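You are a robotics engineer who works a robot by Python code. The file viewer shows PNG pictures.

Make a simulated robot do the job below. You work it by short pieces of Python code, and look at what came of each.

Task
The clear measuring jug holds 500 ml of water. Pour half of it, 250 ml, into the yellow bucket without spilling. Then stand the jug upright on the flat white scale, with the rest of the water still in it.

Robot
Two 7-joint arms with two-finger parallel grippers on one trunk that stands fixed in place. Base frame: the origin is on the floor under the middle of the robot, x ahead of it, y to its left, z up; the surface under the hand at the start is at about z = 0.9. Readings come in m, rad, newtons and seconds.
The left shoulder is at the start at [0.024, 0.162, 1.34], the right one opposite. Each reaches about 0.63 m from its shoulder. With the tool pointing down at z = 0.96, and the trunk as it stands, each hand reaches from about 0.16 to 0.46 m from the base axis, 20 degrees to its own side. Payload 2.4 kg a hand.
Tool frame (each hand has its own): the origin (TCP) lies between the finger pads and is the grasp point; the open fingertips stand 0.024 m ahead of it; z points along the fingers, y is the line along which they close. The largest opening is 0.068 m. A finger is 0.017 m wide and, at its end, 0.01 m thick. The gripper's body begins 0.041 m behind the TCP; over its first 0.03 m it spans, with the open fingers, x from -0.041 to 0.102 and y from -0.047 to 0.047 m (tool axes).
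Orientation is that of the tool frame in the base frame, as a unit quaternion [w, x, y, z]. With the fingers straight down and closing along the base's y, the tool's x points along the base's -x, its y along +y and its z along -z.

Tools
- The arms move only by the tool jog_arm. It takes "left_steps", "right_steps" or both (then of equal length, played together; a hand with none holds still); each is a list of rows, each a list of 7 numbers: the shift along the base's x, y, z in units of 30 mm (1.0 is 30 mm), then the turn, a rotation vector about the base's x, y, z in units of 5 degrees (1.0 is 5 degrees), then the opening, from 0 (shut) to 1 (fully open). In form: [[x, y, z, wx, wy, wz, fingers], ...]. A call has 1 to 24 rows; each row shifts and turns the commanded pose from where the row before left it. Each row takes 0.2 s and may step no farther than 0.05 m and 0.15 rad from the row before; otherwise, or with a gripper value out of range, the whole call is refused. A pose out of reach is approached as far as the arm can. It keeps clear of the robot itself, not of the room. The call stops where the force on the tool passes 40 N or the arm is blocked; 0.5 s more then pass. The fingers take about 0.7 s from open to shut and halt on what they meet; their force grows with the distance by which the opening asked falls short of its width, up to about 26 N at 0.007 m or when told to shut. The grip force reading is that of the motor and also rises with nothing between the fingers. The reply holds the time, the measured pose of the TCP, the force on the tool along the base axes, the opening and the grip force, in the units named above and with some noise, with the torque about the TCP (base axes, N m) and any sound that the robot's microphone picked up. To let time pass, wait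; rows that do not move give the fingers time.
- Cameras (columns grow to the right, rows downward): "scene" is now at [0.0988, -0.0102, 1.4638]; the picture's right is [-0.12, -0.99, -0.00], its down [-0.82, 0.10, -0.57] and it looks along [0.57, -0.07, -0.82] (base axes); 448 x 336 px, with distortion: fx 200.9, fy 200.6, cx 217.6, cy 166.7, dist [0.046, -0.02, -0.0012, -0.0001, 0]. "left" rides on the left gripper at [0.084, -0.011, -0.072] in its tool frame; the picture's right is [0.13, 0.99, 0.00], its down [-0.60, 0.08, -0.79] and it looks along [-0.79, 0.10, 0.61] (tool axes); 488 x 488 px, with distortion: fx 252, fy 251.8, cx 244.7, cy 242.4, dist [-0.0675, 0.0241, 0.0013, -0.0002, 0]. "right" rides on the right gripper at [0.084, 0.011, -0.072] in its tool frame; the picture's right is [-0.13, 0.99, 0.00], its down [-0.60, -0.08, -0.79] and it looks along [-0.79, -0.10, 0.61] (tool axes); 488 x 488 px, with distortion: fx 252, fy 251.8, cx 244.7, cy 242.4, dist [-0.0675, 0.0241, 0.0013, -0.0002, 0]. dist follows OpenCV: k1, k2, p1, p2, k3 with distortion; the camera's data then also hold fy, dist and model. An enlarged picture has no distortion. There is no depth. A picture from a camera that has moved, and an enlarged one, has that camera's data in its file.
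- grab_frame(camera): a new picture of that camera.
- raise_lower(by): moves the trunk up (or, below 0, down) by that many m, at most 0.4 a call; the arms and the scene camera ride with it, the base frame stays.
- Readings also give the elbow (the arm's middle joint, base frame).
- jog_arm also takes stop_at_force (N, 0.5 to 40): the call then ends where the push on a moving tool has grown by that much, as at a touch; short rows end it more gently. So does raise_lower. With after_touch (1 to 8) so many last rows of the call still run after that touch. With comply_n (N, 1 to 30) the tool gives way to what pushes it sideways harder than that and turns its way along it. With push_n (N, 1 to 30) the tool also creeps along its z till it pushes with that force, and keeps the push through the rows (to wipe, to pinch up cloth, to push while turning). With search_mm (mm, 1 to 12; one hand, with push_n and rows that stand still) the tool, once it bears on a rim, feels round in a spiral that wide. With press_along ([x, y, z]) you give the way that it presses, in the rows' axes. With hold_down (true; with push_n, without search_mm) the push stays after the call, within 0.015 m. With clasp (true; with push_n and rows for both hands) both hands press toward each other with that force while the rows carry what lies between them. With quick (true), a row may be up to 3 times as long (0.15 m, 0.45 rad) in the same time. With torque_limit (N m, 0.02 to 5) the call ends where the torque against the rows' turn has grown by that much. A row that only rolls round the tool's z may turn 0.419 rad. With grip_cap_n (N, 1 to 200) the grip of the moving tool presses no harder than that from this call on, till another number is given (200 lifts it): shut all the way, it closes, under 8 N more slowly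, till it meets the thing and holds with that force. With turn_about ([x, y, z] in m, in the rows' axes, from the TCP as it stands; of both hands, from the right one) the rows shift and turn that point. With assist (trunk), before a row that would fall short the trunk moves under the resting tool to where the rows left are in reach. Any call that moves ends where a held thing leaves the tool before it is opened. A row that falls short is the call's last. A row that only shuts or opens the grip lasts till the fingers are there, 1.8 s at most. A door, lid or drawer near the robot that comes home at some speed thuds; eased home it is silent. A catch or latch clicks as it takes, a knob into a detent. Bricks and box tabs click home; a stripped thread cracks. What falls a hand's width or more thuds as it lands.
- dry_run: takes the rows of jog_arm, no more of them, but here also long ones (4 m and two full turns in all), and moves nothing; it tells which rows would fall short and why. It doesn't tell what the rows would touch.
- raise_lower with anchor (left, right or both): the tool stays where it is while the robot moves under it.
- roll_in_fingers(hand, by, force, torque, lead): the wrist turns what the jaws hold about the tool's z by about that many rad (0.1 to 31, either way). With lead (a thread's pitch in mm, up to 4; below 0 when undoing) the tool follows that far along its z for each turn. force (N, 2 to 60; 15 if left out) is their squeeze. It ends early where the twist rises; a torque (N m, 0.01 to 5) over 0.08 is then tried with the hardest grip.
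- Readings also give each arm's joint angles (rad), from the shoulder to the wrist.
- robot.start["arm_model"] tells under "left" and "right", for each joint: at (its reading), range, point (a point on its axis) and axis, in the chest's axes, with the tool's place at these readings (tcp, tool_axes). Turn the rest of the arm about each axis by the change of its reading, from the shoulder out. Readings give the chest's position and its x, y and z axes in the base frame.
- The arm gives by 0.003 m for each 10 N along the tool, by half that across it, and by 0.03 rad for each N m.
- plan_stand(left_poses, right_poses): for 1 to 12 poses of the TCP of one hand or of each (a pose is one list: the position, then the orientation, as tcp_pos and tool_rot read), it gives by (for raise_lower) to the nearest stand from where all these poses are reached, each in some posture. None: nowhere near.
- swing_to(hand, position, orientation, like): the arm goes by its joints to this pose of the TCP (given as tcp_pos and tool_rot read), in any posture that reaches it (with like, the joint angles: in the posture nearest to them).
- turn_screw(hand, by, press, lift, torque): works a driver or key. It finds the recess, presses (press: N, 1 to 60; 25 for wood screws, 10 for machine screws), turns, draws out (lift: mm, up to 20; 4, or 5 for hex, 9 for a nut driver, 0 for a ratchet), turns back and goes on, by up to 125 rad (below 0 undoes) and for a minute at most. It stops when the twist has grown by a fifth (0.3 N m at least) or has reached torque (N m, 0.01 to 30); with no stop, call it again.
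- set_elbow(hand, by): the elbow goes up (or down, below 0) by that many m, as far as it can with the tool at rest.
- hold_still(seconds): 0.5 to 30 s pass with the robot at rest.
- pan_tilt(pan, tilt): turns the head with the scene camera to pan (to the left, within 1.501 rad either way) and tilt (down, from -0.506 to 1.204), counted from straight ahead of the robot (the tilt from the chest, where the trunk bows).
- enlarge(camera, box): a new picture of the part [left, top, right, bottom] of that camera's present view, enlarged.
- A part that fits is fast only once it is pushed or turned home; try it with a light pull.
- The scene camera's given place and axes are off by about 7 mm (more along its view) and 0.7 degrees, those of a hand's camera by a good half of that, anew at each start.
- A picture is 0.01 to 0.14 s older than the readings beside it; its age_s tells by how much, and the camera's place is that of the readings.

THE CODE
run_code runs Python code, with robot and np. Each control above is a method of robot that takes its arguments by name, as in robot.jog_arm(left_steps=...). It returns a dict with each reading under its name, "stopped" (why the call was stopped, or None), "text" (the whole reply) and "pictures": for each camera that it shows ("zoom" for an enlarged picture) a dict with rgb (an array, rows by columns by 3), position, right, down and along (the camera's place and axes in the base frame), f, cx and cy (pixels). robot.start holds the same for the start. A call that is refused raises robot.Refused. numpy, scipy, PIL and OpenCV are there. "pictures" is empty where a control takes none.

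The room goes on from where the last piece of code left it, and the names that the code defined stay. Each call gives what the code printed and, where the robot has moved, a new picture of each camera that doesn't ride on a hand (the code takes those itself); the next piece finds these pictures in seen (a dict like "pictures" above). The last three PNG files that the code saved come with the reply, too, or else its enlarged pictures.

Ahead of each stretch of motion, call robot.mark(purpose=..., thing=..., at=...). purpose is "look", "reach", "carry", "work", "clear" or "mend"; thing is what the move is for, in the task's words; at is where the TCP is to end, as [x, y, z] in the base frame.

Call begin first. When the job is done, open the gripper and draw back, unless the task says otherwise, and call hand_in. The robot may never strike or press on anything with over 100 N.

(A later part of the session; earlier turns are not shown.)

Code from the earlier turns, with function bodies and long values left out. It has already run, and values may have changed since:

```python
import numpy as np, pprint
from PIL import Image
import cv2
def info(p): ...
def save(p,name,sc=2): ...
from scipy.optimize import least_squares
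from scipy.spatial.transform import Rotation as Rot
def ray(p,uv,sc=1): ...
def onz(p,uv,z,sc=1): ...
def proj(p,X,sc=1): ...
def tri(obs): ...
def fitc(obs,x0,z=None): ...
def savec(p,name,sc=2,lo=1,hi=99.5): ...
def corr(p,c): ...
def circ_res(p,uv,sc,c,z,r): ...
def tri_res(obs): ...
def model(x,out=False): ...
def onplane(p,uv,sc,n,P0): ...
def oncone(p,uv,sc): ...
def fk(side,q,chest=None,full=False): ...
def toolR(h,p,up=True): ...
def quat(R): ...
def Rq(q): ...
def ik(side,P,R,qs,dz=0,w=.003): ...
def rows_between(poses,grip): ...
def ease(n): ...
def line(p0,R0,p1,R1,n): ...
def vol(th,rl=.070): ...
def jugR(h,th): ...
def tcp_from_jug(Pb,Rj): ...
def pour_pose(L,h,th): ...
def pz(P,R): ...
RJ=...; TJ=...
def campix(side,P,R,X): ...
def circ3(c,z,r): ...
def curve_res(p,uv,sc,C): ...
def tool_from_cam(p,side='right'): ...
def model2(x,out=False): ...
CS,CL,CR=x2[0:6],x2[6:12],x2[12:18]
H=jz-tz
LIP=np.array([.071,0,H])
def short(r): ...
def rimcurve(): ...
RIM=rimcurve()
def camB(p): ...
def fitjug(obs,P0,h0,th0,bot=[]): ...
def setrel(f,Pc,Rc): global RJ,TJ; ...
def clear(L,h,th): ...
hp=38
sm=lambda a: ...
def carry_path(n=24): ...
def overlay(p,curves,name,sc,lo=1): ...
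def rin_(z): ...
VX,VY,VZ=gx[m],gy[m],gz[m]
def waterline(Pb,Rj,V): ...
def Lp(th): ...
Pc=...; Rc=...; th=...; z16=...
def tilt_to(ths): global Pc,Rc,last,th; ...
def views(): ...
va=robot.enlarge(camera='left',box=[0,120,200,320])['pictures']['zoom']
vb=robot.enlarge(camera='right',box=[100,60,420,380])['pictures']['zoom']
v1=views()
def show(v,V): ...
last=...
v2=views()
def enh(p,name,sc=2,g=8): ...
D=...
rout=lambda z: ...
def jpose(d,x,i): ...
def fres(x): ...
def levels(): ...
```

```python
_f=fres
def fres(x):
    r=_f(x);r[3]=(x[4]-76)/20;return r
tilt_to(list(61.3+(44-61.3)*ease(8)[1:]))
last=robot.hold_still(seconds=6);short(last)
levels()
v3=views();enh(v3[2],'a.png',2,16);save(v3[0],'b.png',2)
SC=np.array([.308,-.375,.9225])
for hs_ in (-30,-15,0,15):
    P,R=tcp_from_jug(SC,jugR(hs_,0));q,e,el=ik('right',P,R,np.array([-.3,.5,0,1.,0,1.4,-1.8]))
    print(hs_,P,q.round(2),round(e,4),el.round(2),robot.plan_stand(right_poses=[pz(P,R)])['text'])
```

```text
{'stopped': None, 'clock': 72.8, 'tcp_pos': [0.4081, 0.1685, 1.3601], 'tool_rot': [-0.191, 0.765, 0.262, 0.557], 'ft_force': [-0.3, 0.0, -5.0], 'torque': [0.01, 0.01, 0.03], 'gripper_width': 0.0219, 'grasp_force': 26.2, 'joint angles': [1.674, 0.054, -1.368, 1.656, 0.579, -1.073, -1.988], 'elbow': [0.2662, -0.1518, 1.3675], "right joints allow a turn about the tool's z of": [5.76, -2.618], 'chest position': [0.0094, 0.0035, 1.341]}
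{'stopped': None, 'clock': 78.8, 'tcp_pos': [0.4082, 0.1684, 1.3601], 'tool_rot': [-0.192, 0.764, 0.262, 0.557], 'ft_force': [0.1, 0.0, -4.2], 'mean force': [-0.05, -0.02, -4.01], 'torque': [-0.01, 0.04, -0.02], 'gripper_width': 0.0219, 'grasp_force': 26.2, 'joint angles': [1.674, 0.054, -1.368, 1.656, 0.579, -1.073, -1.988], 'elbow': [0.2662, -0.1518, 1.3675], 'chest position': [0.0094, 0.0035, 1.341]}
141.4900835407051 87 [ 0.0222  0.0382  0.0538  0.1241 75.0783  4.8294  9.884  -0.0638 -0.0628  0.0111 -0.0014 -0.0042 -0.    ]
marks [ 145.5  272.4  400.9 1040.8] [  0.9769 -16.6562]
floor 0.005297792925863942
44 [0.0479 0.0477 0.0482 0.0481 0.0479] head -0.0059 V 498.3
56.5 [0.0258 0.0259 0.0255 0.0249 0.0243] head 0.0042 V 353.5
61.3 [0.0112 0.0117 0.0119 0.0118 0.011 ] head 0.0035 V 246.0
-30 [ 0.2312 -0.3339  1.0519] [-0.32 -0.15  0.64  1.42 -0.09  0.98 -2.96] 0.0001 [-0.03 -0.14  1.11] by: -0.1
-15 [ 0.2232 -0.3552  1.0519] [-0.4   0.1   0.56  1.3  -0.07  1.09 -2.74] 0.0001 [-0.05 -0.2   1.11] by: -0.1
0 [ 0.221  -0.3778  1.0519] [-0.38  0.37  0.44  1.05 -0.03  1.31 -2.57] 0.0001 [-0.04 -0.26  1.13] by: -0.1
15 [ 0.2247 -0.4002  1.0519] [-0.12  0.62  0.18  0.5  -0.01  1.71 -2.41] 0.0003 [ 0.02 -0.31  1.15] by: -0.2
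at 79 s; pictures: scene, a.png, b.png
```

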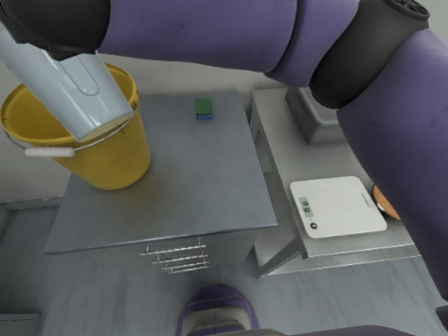

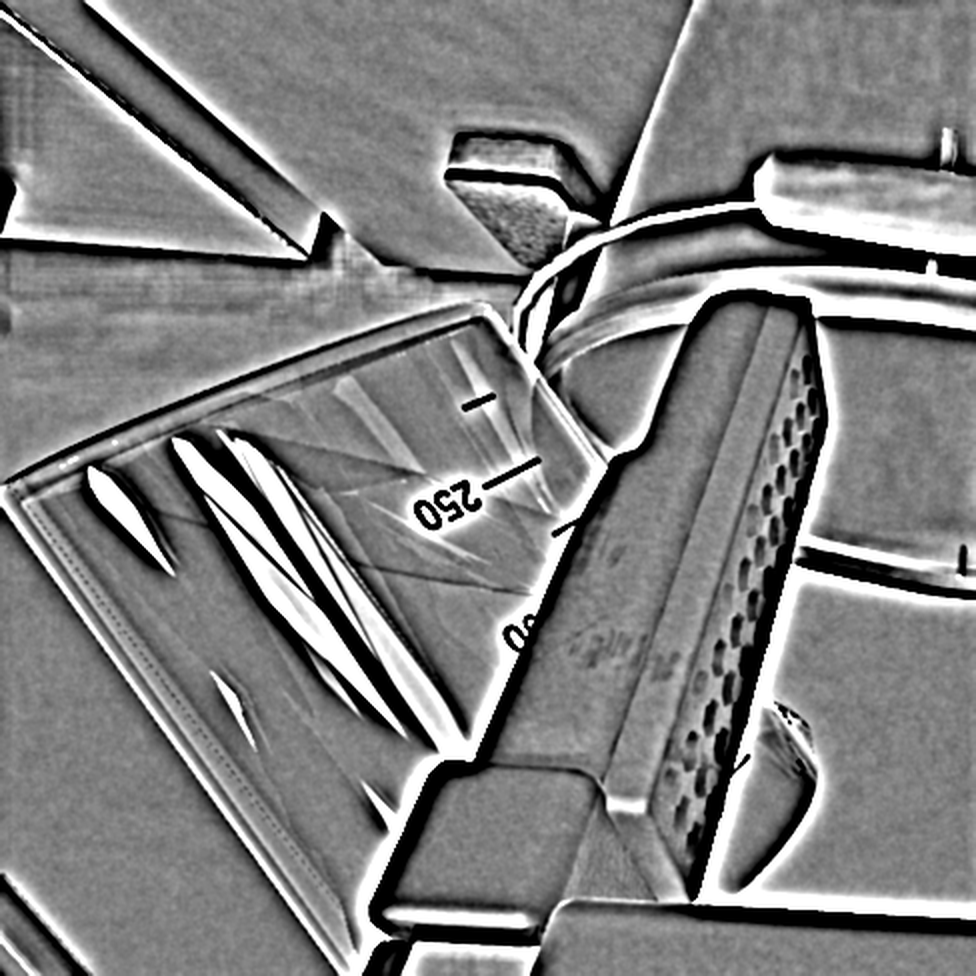

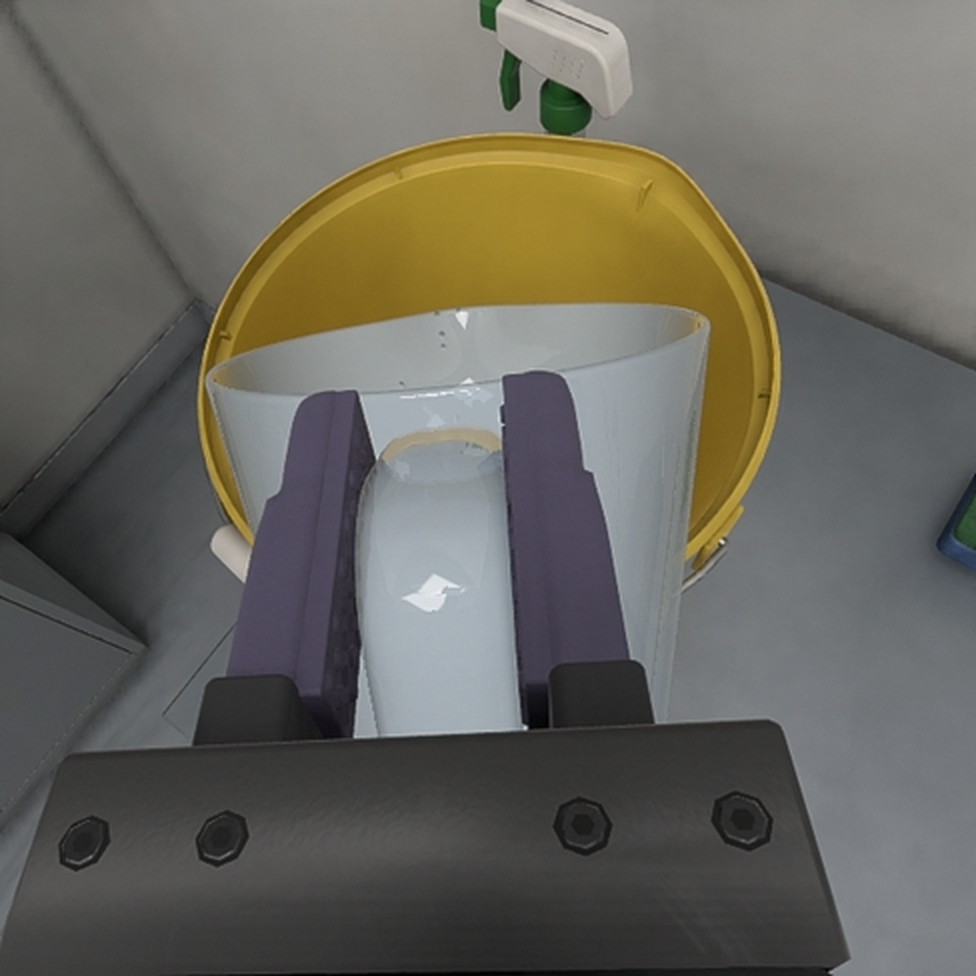

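```python
D.append(dict(p=v3[2],th=44,mk={(0,0):(463,409),(0,1):(494,396),(1,2):(484,488),(1,3):(540,460),(2,0):(553,535),(3,3):(750,756)},wl=[(280,443),(340,456),(400,468)],sil=[(5,500),(180,745),(330,955),(530,358),(600,452)],bot=[(100,437),(250,372),(400,317)]))
levels()
hs_=-8;Lend=SC+[0,0,.03]+jugR(hs_,8)@LIP;L0=Lp(44)
def back_path(n):
    out=[]
    for a,e in zip(np.linspace(0,1,n+1),ease(n)):
        c1=L0+[-.07,-.2,.09];c2=Lend+[.08,.04,.12]
        L=(1-e)**3*L0+3*(1-e)**2*e*c1+3*(1-e)*e*e*c2+e**3*Lend
        out.append((L,hp+(hs_-hp)*e,44-36*e))
    return out
cp=back_path(24);poses=[pour_pose(*c) for c in cp];q=np.array(last['right_joint angles'])
for i,(c,(P,R)) in enumerate(zip(cp,poses)):
    q,e,el=ik('right',P,R,q)
    if i%2==0: print(c[0].round(3),round(c[2],1),tuple(map(float,clear(*c))),P.round(3),q.round(2),round(e,4))
rows=rows_between(poses,0);print(max(np.linalg.norm(r[:3])*.03 for r in rows))
Pend,Rend=tcp_from_jug(SC-[0,0,.004],jugR(hs_,0));us=jugR(hs_,0)[:,0]
d1=robot.dry_run(right_steps=rows)['text']
d2=robot.dry_run(right_steps=rows_between([pour_pose(*c) for c in back_path(18)]+line(*poses[-1],Pend,Rend,2)[1:]+line(Pend,Rend,Pend-.09*us+[0,0,.04],Rend,4)[1:],0))['text'];print(d1,d2)
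if 'every row' in d1 and 'every row' in d2 and min(min(clear(*c)[:2]) for c in cp)>.015:
    robot.mark(purpose='carry',thing='clear measuring jug',at=poses[-1][0].tolist())
    last=robot.jog_arm(right_steps=rows);short(last);Pc,Rc=poses[-1];print(Pc,quat(Rc))
    z17=robot.enlarge(camera='right',box=[100,60,420,380])['pictures']['zoom']
    z18=robot.enlarge(camera='scene',box=[275,135,435,255])['pictures']['zoom']
    Rj=jugR(hs_,8);Pb=Lend-Rj@LIP
    cv=[(Pb+RIM@Rj.T,'red'),(Pb+circ3([0,0],.002,.0503)@Rj.T,'red'),(circ3(SC,SC[2],.05),'green')]
    overlay(corr(z17,CR),cv,'a.png',2);overlay(corr(z18,CS),cv,'b.png',3)
```

```text
179.9262341281273 111 [ 0.0219  0.0379  0.0536  0.1241 75.3234  4.7002  9.865  -0.1149  0.0735  0.1008 -0.0012 -0.0045 -0.0004]
marks [ 143.8  270.7  399.4 1040.7] [  0.9751 -14.5911]
floor 0.005016634358997095
44 [0.0478 0.0477 0.0482 0.0481 0.0479] head -0.0057 V 500.1
56.5 [0.0259 0.0259 0.0256 0.0249 0.0244] head 0.0045 V 356.9
61.3 [0.0113 0.0118 0.012  0.0118 0.0111] head 0.0038 V 248.7
44 [0.0261 0.026  0.0254] head -0.028 V 251.6
[0.504 0.246 1.262] 44.0 (0.017, 0.028, 1.173) [0.408 0.167 1.361] [ 1.67  0.04 -1.37  1.62  0.58 -1.05 -2.  ] 0.0
[0.5   0.234 1.268] 43.3 (0.026, 0.033, 1.176) [0.401 0.156 1.365] [ 1.67  0.08 -1.36  1.7   0.57 -1.1  -1.97] 0.0
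[0.49  0.199 1.279] 41.3 (0.051, 0.053, 1.184) [0.386 0.123 1.372] [ 1.67  0.2  -1.34  1.9   0.53 -1.21 -1.9 ] 0.0
[0.478 0.14  1.288] 38.4 (0.088, 0.088, 1.188) [0.365 0.069 1.375] [ 1.65  0.39 -1.32  2.18  0.48 -1.33 -1.82] 0.0
[0.468 0.061 1.289] 34.7 (0.137, 0.133, 1.182) [ 0.345 -0.003  1.367] [ 1.6   0.67 -1.3   2.48  0.4  -1.4  -1.77] 0.0
[ 0.46  -0.033  1.278] 30.5 (0.197, 0.19, 1.163) [ 0.327 -0.086  1.345] [ 1.61  1.1  -1.42  2.5   0.33 -1.01 -1.74] 0.0431
[ 0.454 -0.131  1.253] 26.0 (0.267, 0.256, 1.132) [ 0.312 -0.172  1.309] [ 1.46  1.63 -1.73  2.5  -0.63 -0.56 -1.14] 0.0458
[ 0.448 -0.222  1.218] 21.5 (0.337, 0.322, 1.092) [ 0.298 -0.249  1.262] [ 1.37  1.86 -1.98  2.5  -1.18 -0.73 -0.79] 0.0094
[ 0.439 -0.295  1.18 ] 17.3 (0.398, 0.38, 1.048) [ 0.284 -0.308  1.213] [ 1.3   1.84 -2.18  2.28 -1.5  -1.   -0.52] 0.0
[ 0.427 -0.345  1.143] 13.6 (0.443, 0.424, 1.007) [ 0.27  -0.346  1.166] [ 1.23  1.65 -2.36  2.01 -1.53 -1.37 -0.4 ] 0.0
[ 0.413 -0.373  1.113] 10.7 (0.47, 0.45, 0.975) [ 0.256 -0.363  1.127] [ 1.07  1.42 -2.43  1.8  -1.42 -1.71 -0.34] 0.0
[ 0.402 -0.385  1.093] 8.7 (0.482, 0.462, 0.953) [ 0.245 -0.368  1.102] [ 0.92  1.27 -2.42  1.66 -1.31 -1.9  -0.3 ] 0.0
[ 0.398 -0.388  1.086] 8.0 (0.485, 0.465, 0.945) [ 0.24  -0.368  1.093] [ 0.86  1.22 -2.41  1.61 -1.27 -1.95 -0.28] 0.0
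0.047326457558431484
right hand would fall short: row 9, 10, 11, 12, 13, 14, 15, 16, 17, 18, 19, 20, 21, 22, 23 (row 9: joint 4 at its end (1 is at the shoulder); short by 0.036 m and 0.052 rad; another posture of the arm reaches the last pose; with assist the robot looks for a place from which the rows are in reach) right hand would fall short: row 7, 8, 9, 10, 11, 12, 13, 14, 15, 16, 17, 18, 19, 20, 21, 22, 23, 24 (row 7: joint 4 at its end (1 is at the shoulder); short by 0.049 m and 0.07 rad; another posture of the arm reaches the last pose; with assist the robot looks for a place from which the rows are in reach)
at 79 s; pictures: scene
```

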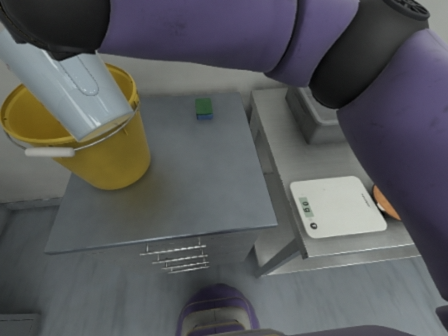

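```python
def back_path(n,hs_,bx,zl,hb,hov=.03,the=8):
    out=[];Lend=SC+[0,0,hov]+jugR(hs_,the)@LIP
    c1=L0+[-.04,-.17,.04];c2=np.array([bx,-.2,zl])
    ee=np.linspace(0,1,400)[:,None];C=(1-ee)**3*L0+3*(1-ee)**2*ee*c1+3*(1-ee)*ee*ee*c2+ee**3*Lend
    sl=np.r_[0,np.cumsum(np.linalg.norm(np.diff(C,axis=0),axis=1))];sl/=sl[-1]
    for e in ease(n):
        L=np.array([np.interp(e,sl,C[:,k]) for k in range(3)])
        out.append((L,hp+(hs_-hp)*e+hb*4*e*(1-e),44-(44-the)*e))
    return out
for hs_ in (-15,-5):
  Pend,Rend=tcp_from_jug(SC-[0,0,.004],jugR(hs_,0));us=jugR(hs_,0)[:,0]
  for bx in (.46,.54):
    for zl in (1.08,1.16):
      for hb in (-10,0,12):
        ps_=[pour_pose(*c) for c in back_path(19,hs_,bx,zl,hb)]
        d2=robot.dry_run(right_steps=rows_between(ps_+line(*ps_[-1],Pend,Rend,2)[1:]+line(Pend,Rend,Pend-.08*us+[0,0,.04],Rend,3)[1:],0))['text']
        print(hs_,bx,zl,hb,d2[:150])
```

```text
-15 0.46 1.08 -10 right hand would fall short: row 8, 9, 10, 11, 12, 13, 14, 15, 16, 17, 18, 19, 23, 24 (row 8: joint 4 at its end (1 is at the shoulder); short by 0.02
-15 0.46 1.08 0 right hand would fall short: row 7, 8, 9, 10, 11, 12, 13, 14, 15, 16, 17, 18, 22, 23, 24 (row 7: joint 4 at its end (1 is at the shoulder); short by 0
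-15 0.46 1.08 12 right hand would fall short: row 8, 9, 10, 11, 12, 13, 14, 15, 16, 17, 18, 19, 20 (row 8: joint 4 at its end (1 is at the shoulder); short by 0.044 m 
-15 0.46 1.16 -10 right hand would fall short: row 8, 9, 10, 11, 12, 13, 14, 15, 16, 17, 18, 19, 22, 23, 24 (row 8: joint 4 at its end (1 is at the shoulder); short by 
-15 0.46 1.16 0 right hand would fall short: row 7, 8, 9, 10, 11, 12, 13, 14, 15, 16, 17, 18, 20, 22, 23, 24 (row 7: joint 4 at its end (1 is at the shoulder); short 
-15 0.46 1.16 12 right hand would fall short: row 8, 9, 10, 11, 12, 13, 14, 15, 16, 17, 18, 19, 20, 21, 22, 23, 24 (row 8: joint 4 at its end (1 is at the shoulder); s
-15 0.54 1.08 -10 every row is in reach
-15 0.54 1.08 0 right hand would fall short: row 8, 9, 10, 11, 12, 13 (row 8: joint 4 at its end (1 is at the shoulder); short by 0.023 m and 0.035 rad; another postu
-15 0.54 1.08 12 every row is in reach
-15 0.54 1.16 -10 right hand would fall short: row 8, 9, 10, 11, 12, 13, 14, 15, 16, 17, 18, 19, 23, 24 (row 8: joint 4 at its end (1 is at the shoulder); short by 0.00
-15 0.54 1.16 0 right hand would fall short: row 8, 9, 10, 11, 12, 13, 14, 15, 16, 17, 18, 19, 22, 23, 24 (row 8: joint 4 at its end (1 is at the shoulder); short by 
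-15 0.54 1.16 12 every row is in reach
-5 0.46 1.08 -10 right hand would fall short: row 8, 9, 10, 11, 12, 13, 14, 15, 16, 17, 18, 19, 22, 23, 24 (row 8: joint 4 at its end (1 is at the shoulder); short by 
-5 0.46 1.08 0 right hand would fall short: row 7, 8, 9, 10, 11, 12, 13, 14, 15, 16, 17, 18, 19, 20, 21, 22, 23, 24 (row 7: joint 4 at its end (1 is at the shoulder)
-5 0.46 1.08 12 right hand would fall short: row 8, 9 (row 8: joint 4 at its end (1 is at the shoulder); short by 0.018 m and 0.017 rad; another posture of the arm re
-5 0.46 1.16 -10 right hand would fall short: row 8, 9, 10, 11, 12, 13, 14, 15, 16, 17, 18, 19, 22, 23, 24 (row 8: joint 4 at its end (1 is at the shoulder); short by 
-5 0.46 1.16 0 right hand would fall short: row 7, 8, 9, 10, 11, 12, 13, 14, 15, 16, 17, 18, 19, 20, 21, 22, 23, 24 (row 7: joint 4 at its end (1 is at the shoulder)
-5 0.46 1.16 12 right hand would fall short: row 8, 9, 10, 11, 12, 13, 14, 15, 16 (row 8: joint 4 at its end (1 is at the shoulder); short by 0.027 m and 0.035 rad; a
-5 0.54 1.08 -10 right hand would fall short: row 9, 10 (row 9: joint 4 at its end (1 is at the shoulder); short by 0.05 m and 0.087 rad; another posture of the arm re
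-5 0.54 1.08 0 right hand would fall short: row 8, 9 (row 8: joint 4 at its end (1 is at the shoulder); short by 0.013 m and 0.017 rad; another posture of the arm re
-5 0.54 1.08 12 every row is in reach
-5 0.54 1.16 -10 right hand would fall short: row 8, 9, 10, 11, 12, 13, 14, 15, 16, 17, 18, 19, 20, 21, 22, 23, 24 (row 8: joint 4 at its end (1 is at the shoulder); s
-5 0.54 1.16 0 right hand would fall short: row 8, 9, 10, 11, 12, 13, 14, 15, 16, 17, 18, 19, 20, 21, 22, 23, 24 (row 8: joint 4 at its end (1 is at the shoulder); s
-5 0.54 1.16 12 every row is in reach
at 79 s; pictures: scene
```

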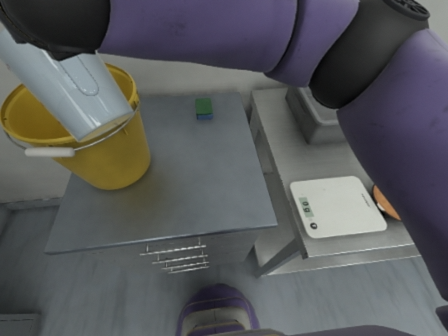

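```python
hs_=-8;prm=(hs_,.57,1.09,12)
Pend,Rend=tcp_from_jug(SC-[0,0,.004],jugR(hs_,0));us=jugR(hs_,0)[:,0]
cp=back_path(24,*prm);poses=[pour_pose(*c) for c in cp];q=np.array(last['right_joint angles']);Lend=cp[-1][0]
for i,(c,(P,R)) in enumerate(zip(cp,poses)):
    q,e,el=ik('right',P,R,q)
    if i%2==0: print(c[0].round(3),round(c[2],1),tuple(map(float,clear(*c))),P.round(3),q.round(2),round(e,4))
rows=rows_between(poses,0);mx=max(np.linalg.norm(r[:3])*.03 for r in rows);print(mx)
d1=robot.dry_run(right_steps=rows)['text']
d2=robot.dry_run(right_steps=rows_between([pour_pose(*c) for c in back_path(19,*prm)]+line(*poses[-1],Pend,Rend,2)[1:]+line(Pend,Rend,Pend-.08*us+[0,0,.04],Rend,3)[1:],0))['text'];print(d1,d2)
if 'every row' in d1 and 'every row' in d2 and min(min(clear(*c)[:2]) for c in cp)>.015 and mx<.05 and min(clear(*c)[2] for c in cp)>.94:
    robot.mark(purpose='carry',thing='clear measuring jug',at=poses[-1][0].tolist())
    last=robot.jog_arm(right_steps=rows);short(last);Pc,Rc=poses[-1];print(Pc,quat(Rc))
    z17=robot.enlarge(camera='right',box=[100,60,420,380])['pictures']['zoom']
    z18=robot.enlarge(camera='scene',box=[275,135,435,255])['pictures']['zoom']
    Rj=jugR(hs_,8);Pb=Lend-Rj@LIP
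    cv=[(Pb+RIM@Rj.T,'red'),(Pb+circ3([0,0],.002,.0503)@Rj.T,'red'),(circ3(SC,SC[2],.05),'green')]
    overlay(corr(z17,CR),cv,'a.png',2);overlay(corr(z18,CS),cv,'b.png',3)
```

```text
[0.504 0.246 1.262] 44.0 (0.017, 0.028, 1.173) [0.408 0.167 1.361] [ 1.67  0.04 -1.37  1.62  0.58 -1.05 -2.  ] 0.0
[0.501 0.233 1.265] 43.3 (0.025, 0.03, 1.174) [0.404 0.153 1.362] [ 1.67  0.1  -1.36  1.7   0.57 -1.07 -1.99] 0.0
[0.496 0.196 1.267] 41.3 (0.043, 0.044, 1.172) [0.396 0.115 1.361] [ 1.63  0.27 -1.35  1.9   0.53 -1.08 -1.96] 0.0
[0.494 0.14  1.261] 38.4 (0.067, 0.067, 1.161) [0.389 0.057 1.348] [ 1.55  0.52 -1.34  2.13  0.45 -1.05 -1.93] 0.0
[0.496 0.071 1.243] 34.7 (0.097, 0.095, 1.136) [ 0.384 -0.011  1.321] [ 1.39  0.83 -1.33  2.32  0.28 -0.9  -1.89] 0.0
[ 0.499 -0.005  1.216] 30.5 (0.141, 0.134, 1.101) [ 0.378 -0.083  1.283] [ 1.12  1.14 -1.29  2.39 -0.07 -0.67 -1.73] 0.0
[ 0.5   -0.084  1.182] 26.0 (0.202, 0.187, 1.062) [ 0.369 -0.153  1.238] [ 0.76  1.36 -1.2   2.32 -0.8  -0.54 -1.14] 0.0001
[ 0.495 -0.162  1.149] 21.5 (0.272, 0.252, 1.022) [ 0.353 -0.218  1.193] [ 0.58  1.46 -1.3   2.16 -1.39 -0.76 -0.61] 0.0001
[ 0.481 -0.236  1.12 ] 17.3 (0.339, 0.319, 0.988) [ 0.33  -0.274  1.153] [ 0.45  1.45 -1.39  1.97 -1.58 -1.06 -0.43] 0.0
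[ 0.457 -0.299  1.1  ] 13.6 (0.399, 0.379, 0.964) [ 0.301 -0.317  1.122] [ 0.34  1.4  -1.46  1.8  -1.59 -1.33 -0.36] 0.0
[ 0.429 -0.348  1.089] 10.7 (0.445, 0.425, 0.951) [ 0.271 -0.347  1.104] [ 0.25  1.35 -1.49  1.68 -1.56 -1.54 -0.34] 0.0
[ 0.407 -0.377  1.086] 8.7 (0.474, 0.454, 0.946) [ 0.249 -0.363  1.095] [ 0.19  1.32 -1.5   1.63 -1.51 -1.67 -0.33] 0.0
[ 0.398 -0.388  1.086] 8.0 (0.485, 0.465, 0.945) [ 0.24  -0.368  1.093] [ 0.17  1.31 -1.51  1.61 -1.49 -1.72 -0.33] 0.0
0.041914851254497475
every row is in reach every row is in reach
{'stopped': None, 'clock': 84.6, 'tcp_pos': [0.2412, -0.3665, 1.0922], 'tool_rot': [0.056, 0.585, -0.04, 0.808], 'ft_force': [-0.1, -0.2, -3.5], 'torque': [0.04, 0.28, -0.02], 'gripper_width': 0.0219, 'grasp_force': 26.3, 'joint angles': [-0.012, 1.302, -1.293, 1.614, -1.543, -1.669, -0.339], 'elbow': [0.0281, -0.3873, 1.2526], "right joints allow a turn about the tool's z of": [3.316, -2.618], 'chest position': [0.0079, 0.0003, 1.3399]}
[ 0.2401 -0.3683  1.0928] [0.05659489566545938, 0.5831767888769676, -0.040779693645620056, 0.8093447147451659]
at 85 s; pictures: scene, a.png, b.png
```

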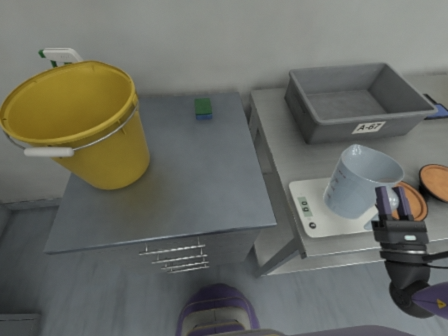

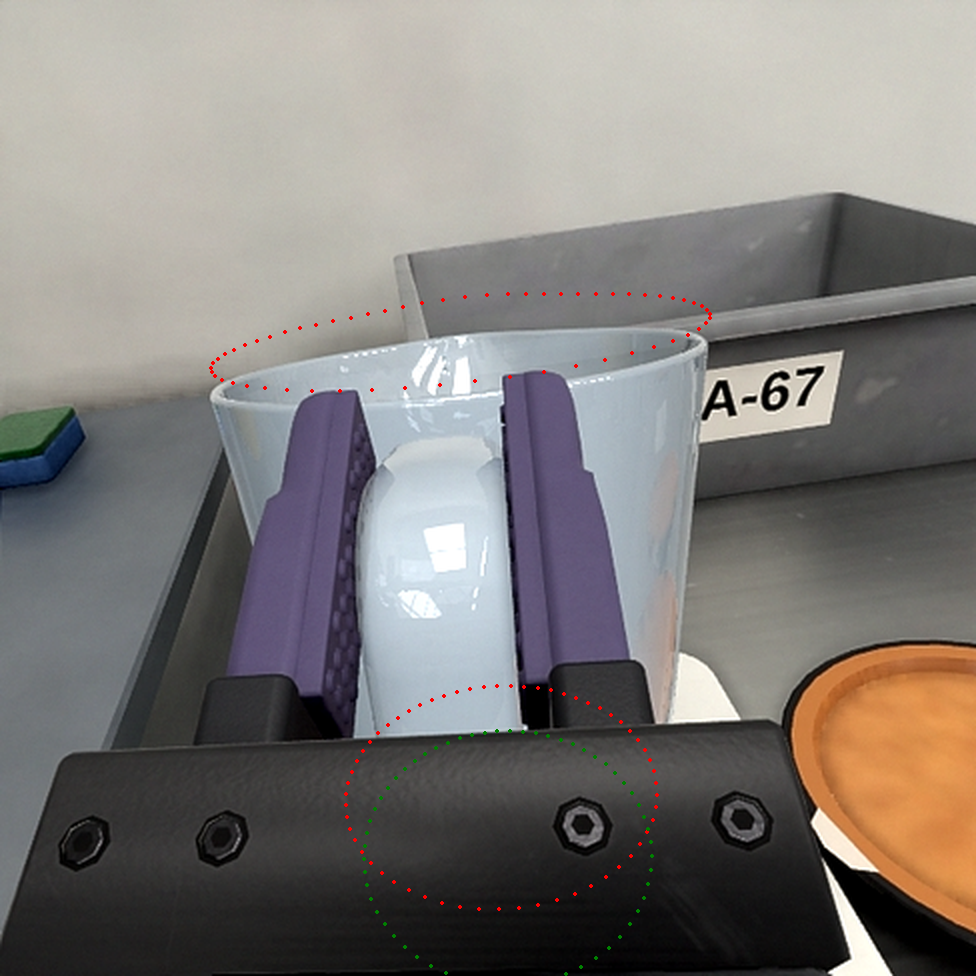

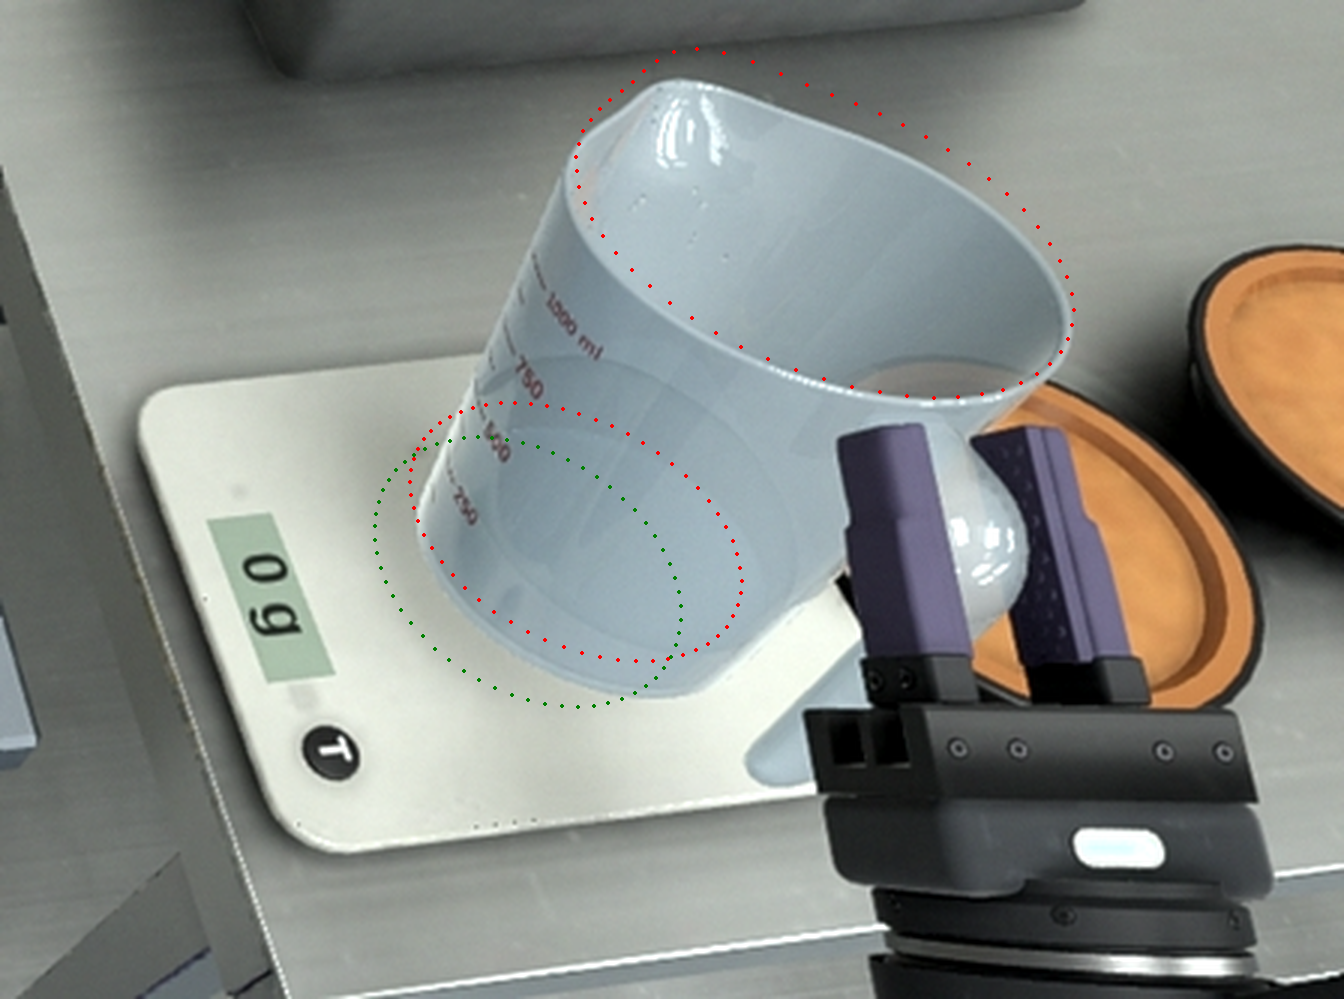

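```python
r17=[(213,397),(228,381),(280,363),(340,349),(410,339),(490,333),(560,330),(640,328),(685,331),(706,343),(686,358),(640,372),(580,387),(450,402),(280,412),(230,408)]
r18=[(680,81),(760,101),(860,140),(960,187),(1030,247),(1068,320),(1045,378),(990,400),(900,402),(800,381),(700,336),(620,275),(572,205),(575,150),(620,113)]
b18=[(418,530),(440,585),(500,644),(580,685),(660,696),(705,686)]
Rj=jugR(hs_,11);fa=fitjug([(corr(z17,CR),r17,2)],Lend-Rj@LIP-[0,0,.008],hs_,11);print(fa)
fb=fitjug([(corr(z17,CR),r17,2),(corr(z18,CS),r18,3)],fa[0][:3],hs_,11,[(corr(z18,CS),b18,3)]);print(fb)
z19=robot.enlarge(camera='right',box=[100,60,420,380])['pictures']['zoom']
Rj=Rot.from_euler('ZYX',fa[0][3:],degrees=True).as_matrix();overlay(corr(z19,CR),[(fa[0][:3]+RIM@Rj.T,'red')],'a.png',2)
ff=fa[0].copy();ff[3]=hs_;ff[5]=0;setrel(ff,Pc,Rc);print(TJ,RJ[:,2])
for h_ in (-8,-14,-20):
    Pe,Re=tcp_from_jug(SC-[0,0,.003],jugR(h_,0));us=jugR(h_,0)[:,0]
    print(h_,robot.dry_run(right_steps=rows_between(line(Pc,Rc,Pe,Re,8)+line(Pe,Re,Pe-.09*us+[0,0,.02],Re,6)[1:],0))['text'],ik('right',Pe,Re,np.array(last['right_joint angles'])))
```

```text
(array([ 0.2975, -0.3725,  0.9476, -7.9309, 11.4529,  0.0017]), np.float64(1.54))
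(array([ 0.2969, -0.3744,  0.9479, -8.0169, 11.6588, -0.169 ]), np.float64(2.57))
[-0.0851 -0.0038  0.1309] [ 0.8669 -0.      0.4985]
-8 every row is in reach (array([ 0.0147,  0.9715, -1.2932,  1.1023, -1.6339, -1.8615, -0.1505]), np.float64(9.508372501086119e-05), array([ 0.0306, -0.3456,  1.1844]))
-14 every row is in reach (array([ 0.0043,  0.9586, -1.2686,  1.192 , -1.5866, -1.8662, -0.2804]), np.float64(7.036356634782606e-05), array([ 0.0296, -0.3437,  1.1821]))
-20 every row is in reach (array([ 0.0028,  0.933 , -1.2448,  1.2589, -1.5413, -1.8788, -0.4015]), np.float64(5.518593278257311e-05), array([ 0.0299, -0.3397,  1.1777]))
at 85 s; pictures: scene, a.png
```

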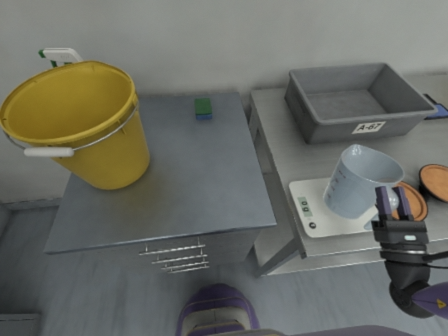

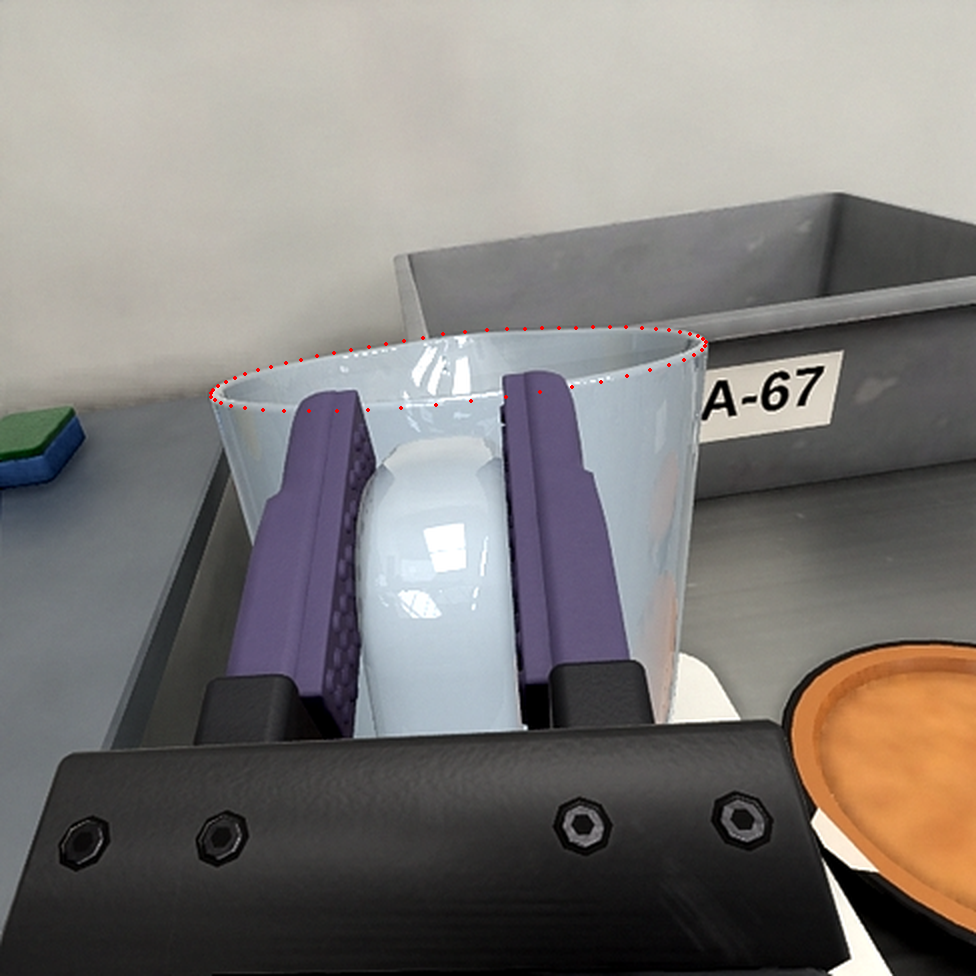

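```python
E=np.array([.049,0,0]);E0=ff[:3]+jugR(hs_,ff[4])@E;SCt=np.array([.305,-.373,.9225]);E1=SCt+jugR(hs_,0)@E
poses=[]
for e in ease(10):
    Rj=jugR(hs_,ff[4]*(1-e));poses.append(tcp_from_jug(E0+(E1-E0)*e-Rj@E,Rj))
robot.mark(purpose='carry',thing='clear measuring jug',at=poses[-1][0].tolist())
last=robot.jog_arm(right_steps=rows_between(poses,0)+[[0]*7]*3,stop_at_force=7);short(last);Pc,Rc=poses[-1];print(Pc,quat(Rc))
z20=robot.enlarge(camera='right',box=[100,60,420,380])['pictures']['zoom']
z21=robot.enlarge(camera='scene',box=[275,135,435,255])['pictures']['zoom']
Rj=jugR(hs_,0);cv=[(SCt+RIM@Rj.T,'red'),(SCt+circ3([0,0],.002,.0503)@Rj.T,'red')]
overlay(corr(z20,CR),cv,'a.png',2);overlay(corr(z21,CS),cv,'b.png',3)
```

```text
{'stopped': None, 'clock': 87.5, 'tcp_pos': [0.2209, -0.3631, 1.0514], 'tool_rot': [0.057, 0.498, -0.036, 0.864], 'ft_force': [-0.1, -0.2, -4.2], 'mean force': [-0.06, 0.38, -3.77], 'torque': [0.02, 0.31, -0.03], 'gripper_width': 0.0219, 'grasp_force': 25.5, 'joint angles': [-0.009, 0.984, -1.279, 1.143, -1.648, -1.871, -0.169], 'elbow': [0.0287, -0.3451, 1.1875], "right joints allow a turn about the tool's z of": [3.142, -2.793], 'chest position': [0.0078, 0.0005, 1.3399]}
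[ 0.2202 -0.3649  1.0534] [0.06038142036894731, 0.4995109732278086, -0.03492920988862091, 0.8634945408025418]
at 88 s; pictures: scene, a.png, b.png
```

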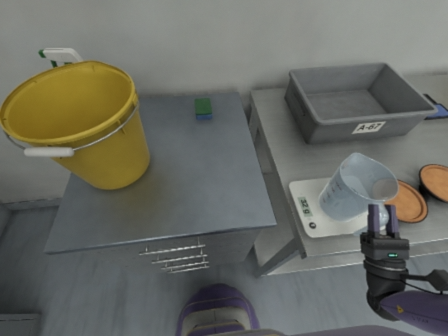

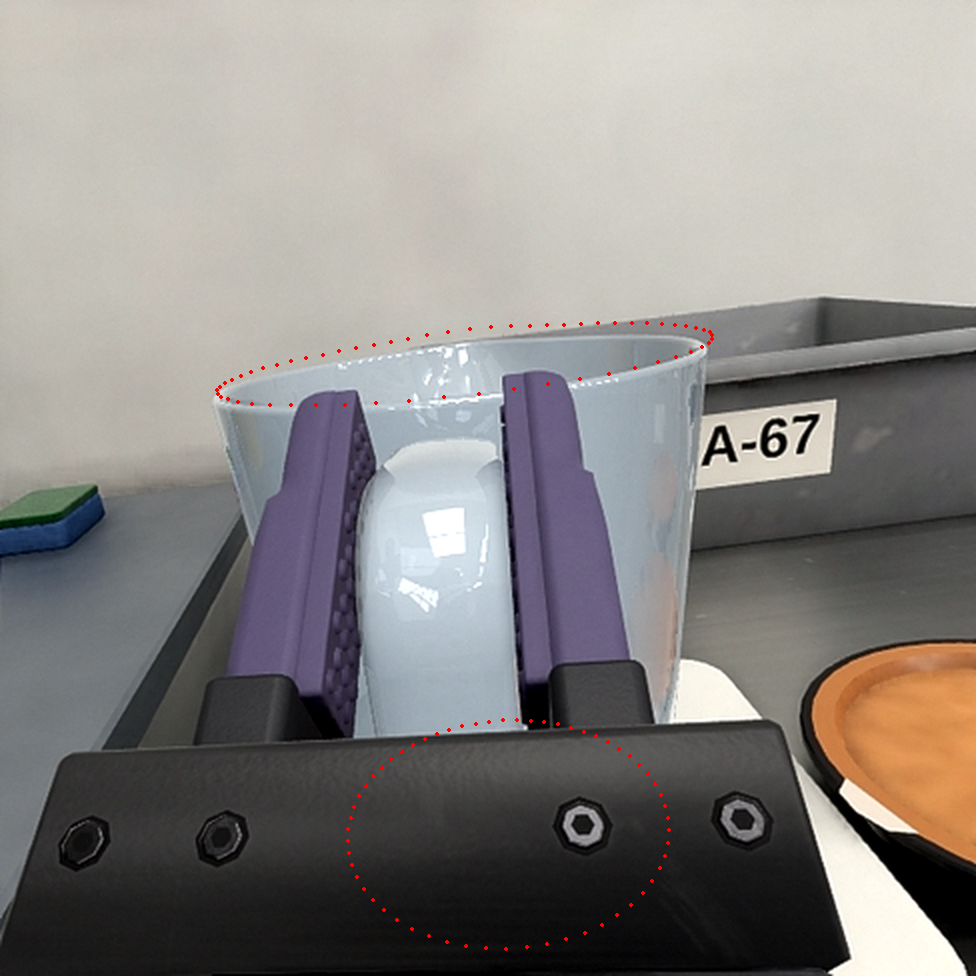

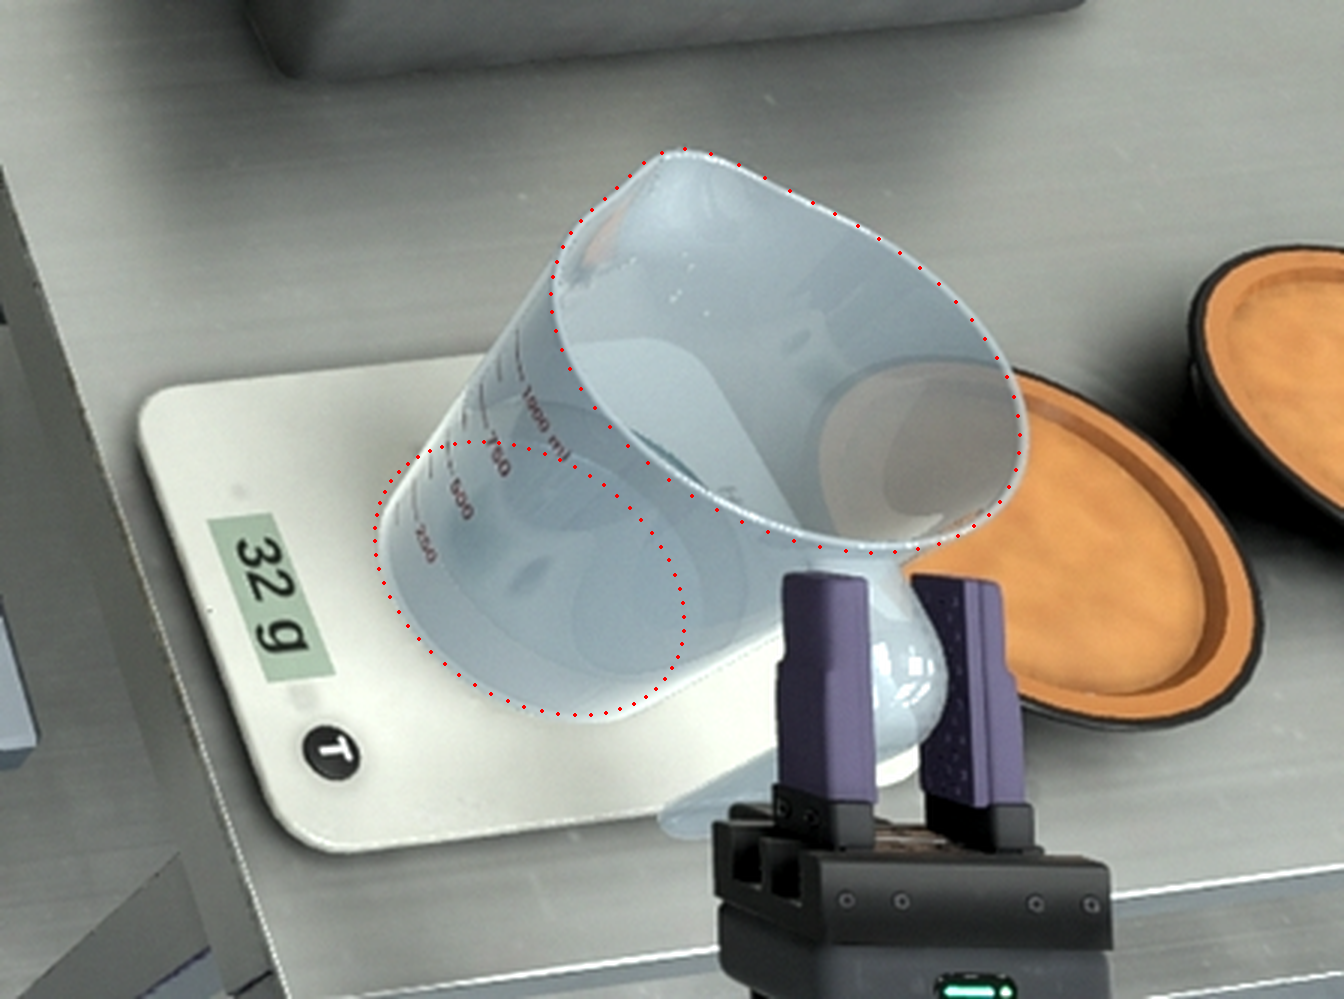

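```python
us=jugR(hs_,0)[:,0];dv=np.array([0,0,-.0035])-.001*us
robot.mark(purpose='carry',thing='clear measuring jug',at=(Pc+dv).tolist())
last=robot.jog_arm(right_steps=[[*map(float,dv/4/.03),0,0,0,0]]*4+[[0]*7]*3,stop_at_force=6);short(last);Pc=Pc+dv
z21=robot.enlarge(camera='scene',box=[275,135,435,255])['pictures']['zoom'];overlay(corr(z21,CS),cv,'b.png',3)
```

```text
{'stopped': None, 'clock': 89.2, 'tcp_pos': [0.2211, -0.3637, 1.0516], 'tool_rot': [0.058, 0.493, -0.034, 0.867], 'ft_force': [-1.3, 0.5, 3.0], 'mean force': [-1.76, 0.15, 1.7], 'torque': [0.0, -0.24, 0.02], 'gripper_width': 0.0219, 'grasp_force': 26.3, 'joint angles': [-0.002, 0.962, -1.276, 1.103, -1.651, -1.878, -0.154], 'elbow': [0.0292, -0.3424, 1.1826], "right joints allow a turn about the tool's z of": [3.142, -2.793], 'chest position': [0.0067, 0.0006, 1.3406]}
at 89 s; pictures: scene, b.png
```

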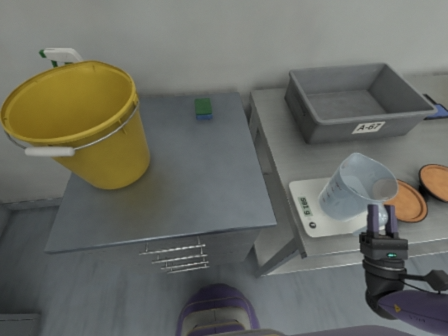

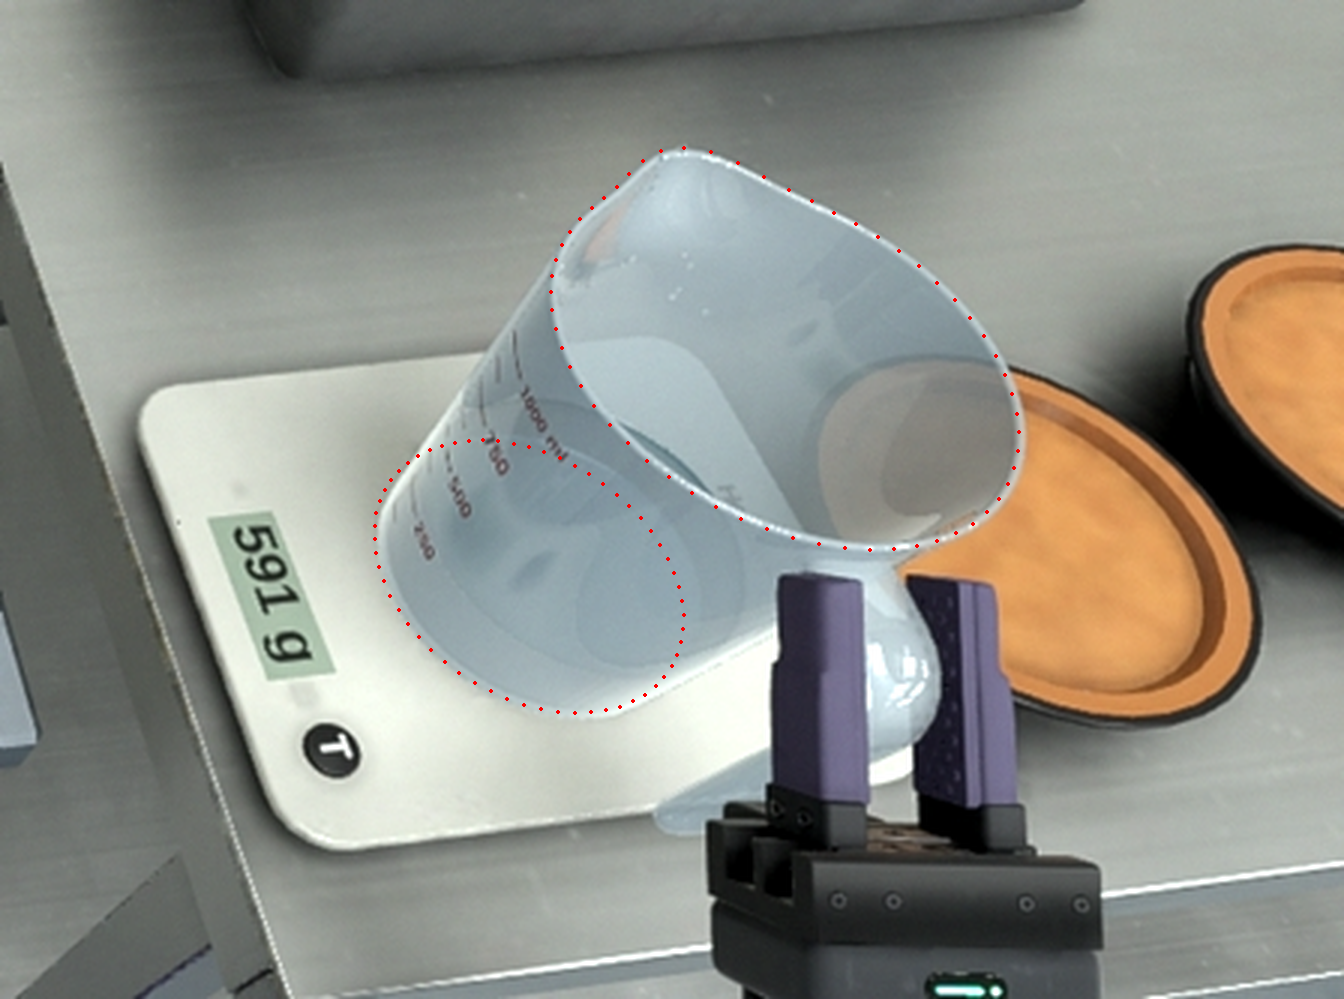

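```python
Pb_=Pc-.11*us+[0,0,.02];Rb_=toolR(hs_,-20)
rows=rows_between(line(Pc,Rc,Pb_,Rb_,10),1)
d=robot.dry_run(right_steps=rows)['text'];print(d)
if 'every row' in d:
    robot.mark(purpose='clear',thing='clear measuring jug',at=Pb_.tolist())
    last=robot.jog_arm(right_steps=[[0,0,0,0,0,0,1]]);short(last)
    if last['right_gripper_width']>.05:
        last=robot.jog_arm(right_steps=rows);short(last)
    z22=robot.enlarge(camera='scene',box=[285,148,405,240])['pictures']['zoom'];savec(z22,'a.png',3)
    z23=robot.enlarge(camera='right',box=[140,120,360,340])['pictures']['zoom'];savec(z23,'b.png',2)
    z24=robot.enlarge(camera='scene',box=[0,50,290,265])['pictures']['zoom'];save(z24,'c.png',3)
```

```text
every row is in reach
{'stopped': None, 'clock': 91.1, 'tcp_pos': [0.2206, -0.3632, 1.049], 'tool_rot': [0.059, 0.497, -0.035, 0.865], 'ft_force': [0.1, 0.5, -0.2], 'mean force': [0.26, 0.11, -0.47], 'torque': [0.0, -0.02, 0.01], 'gripper_width': 0.0676, 'grasp_force': 0.0, 'joint angles': [-0.005, 0.967, -1.278, 1.105, -1.651, -1.874, -0.152], 'elbow': [0.0275, -0.3473, 1.1822], "right joints allow a turn about the tool's z of": [3.142, -2.793], 'chest position': [0.0068, 0.0003, 1.3396]}
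{'stopped': None, 'clock': 93.4, 'tcp_pos': [0.1115, -0.348, 1.0689], 'tool_rot': [0.059, 0.573, -0.039, 0.816], 'ft_force': [0.7, -1.0, -0.3], 'torque': [0.03, 0.01, 0.01], 'gripper_width': 0.0676, 'grasp_force': 0.0, 'joint angles': [-0.749, 1.063, -0.752, 1.497, -1.888, -1.859, -0.297], 'elbow': [-0.054, -0.3601, 1.2306], "right joints allow a turn about the tool's z of": [3.316, -2.793], 'chest position': [0.0058, 0.0011, 1.3408]}
at 93 s; pictures: scene, a.png, b.png, c.png
```

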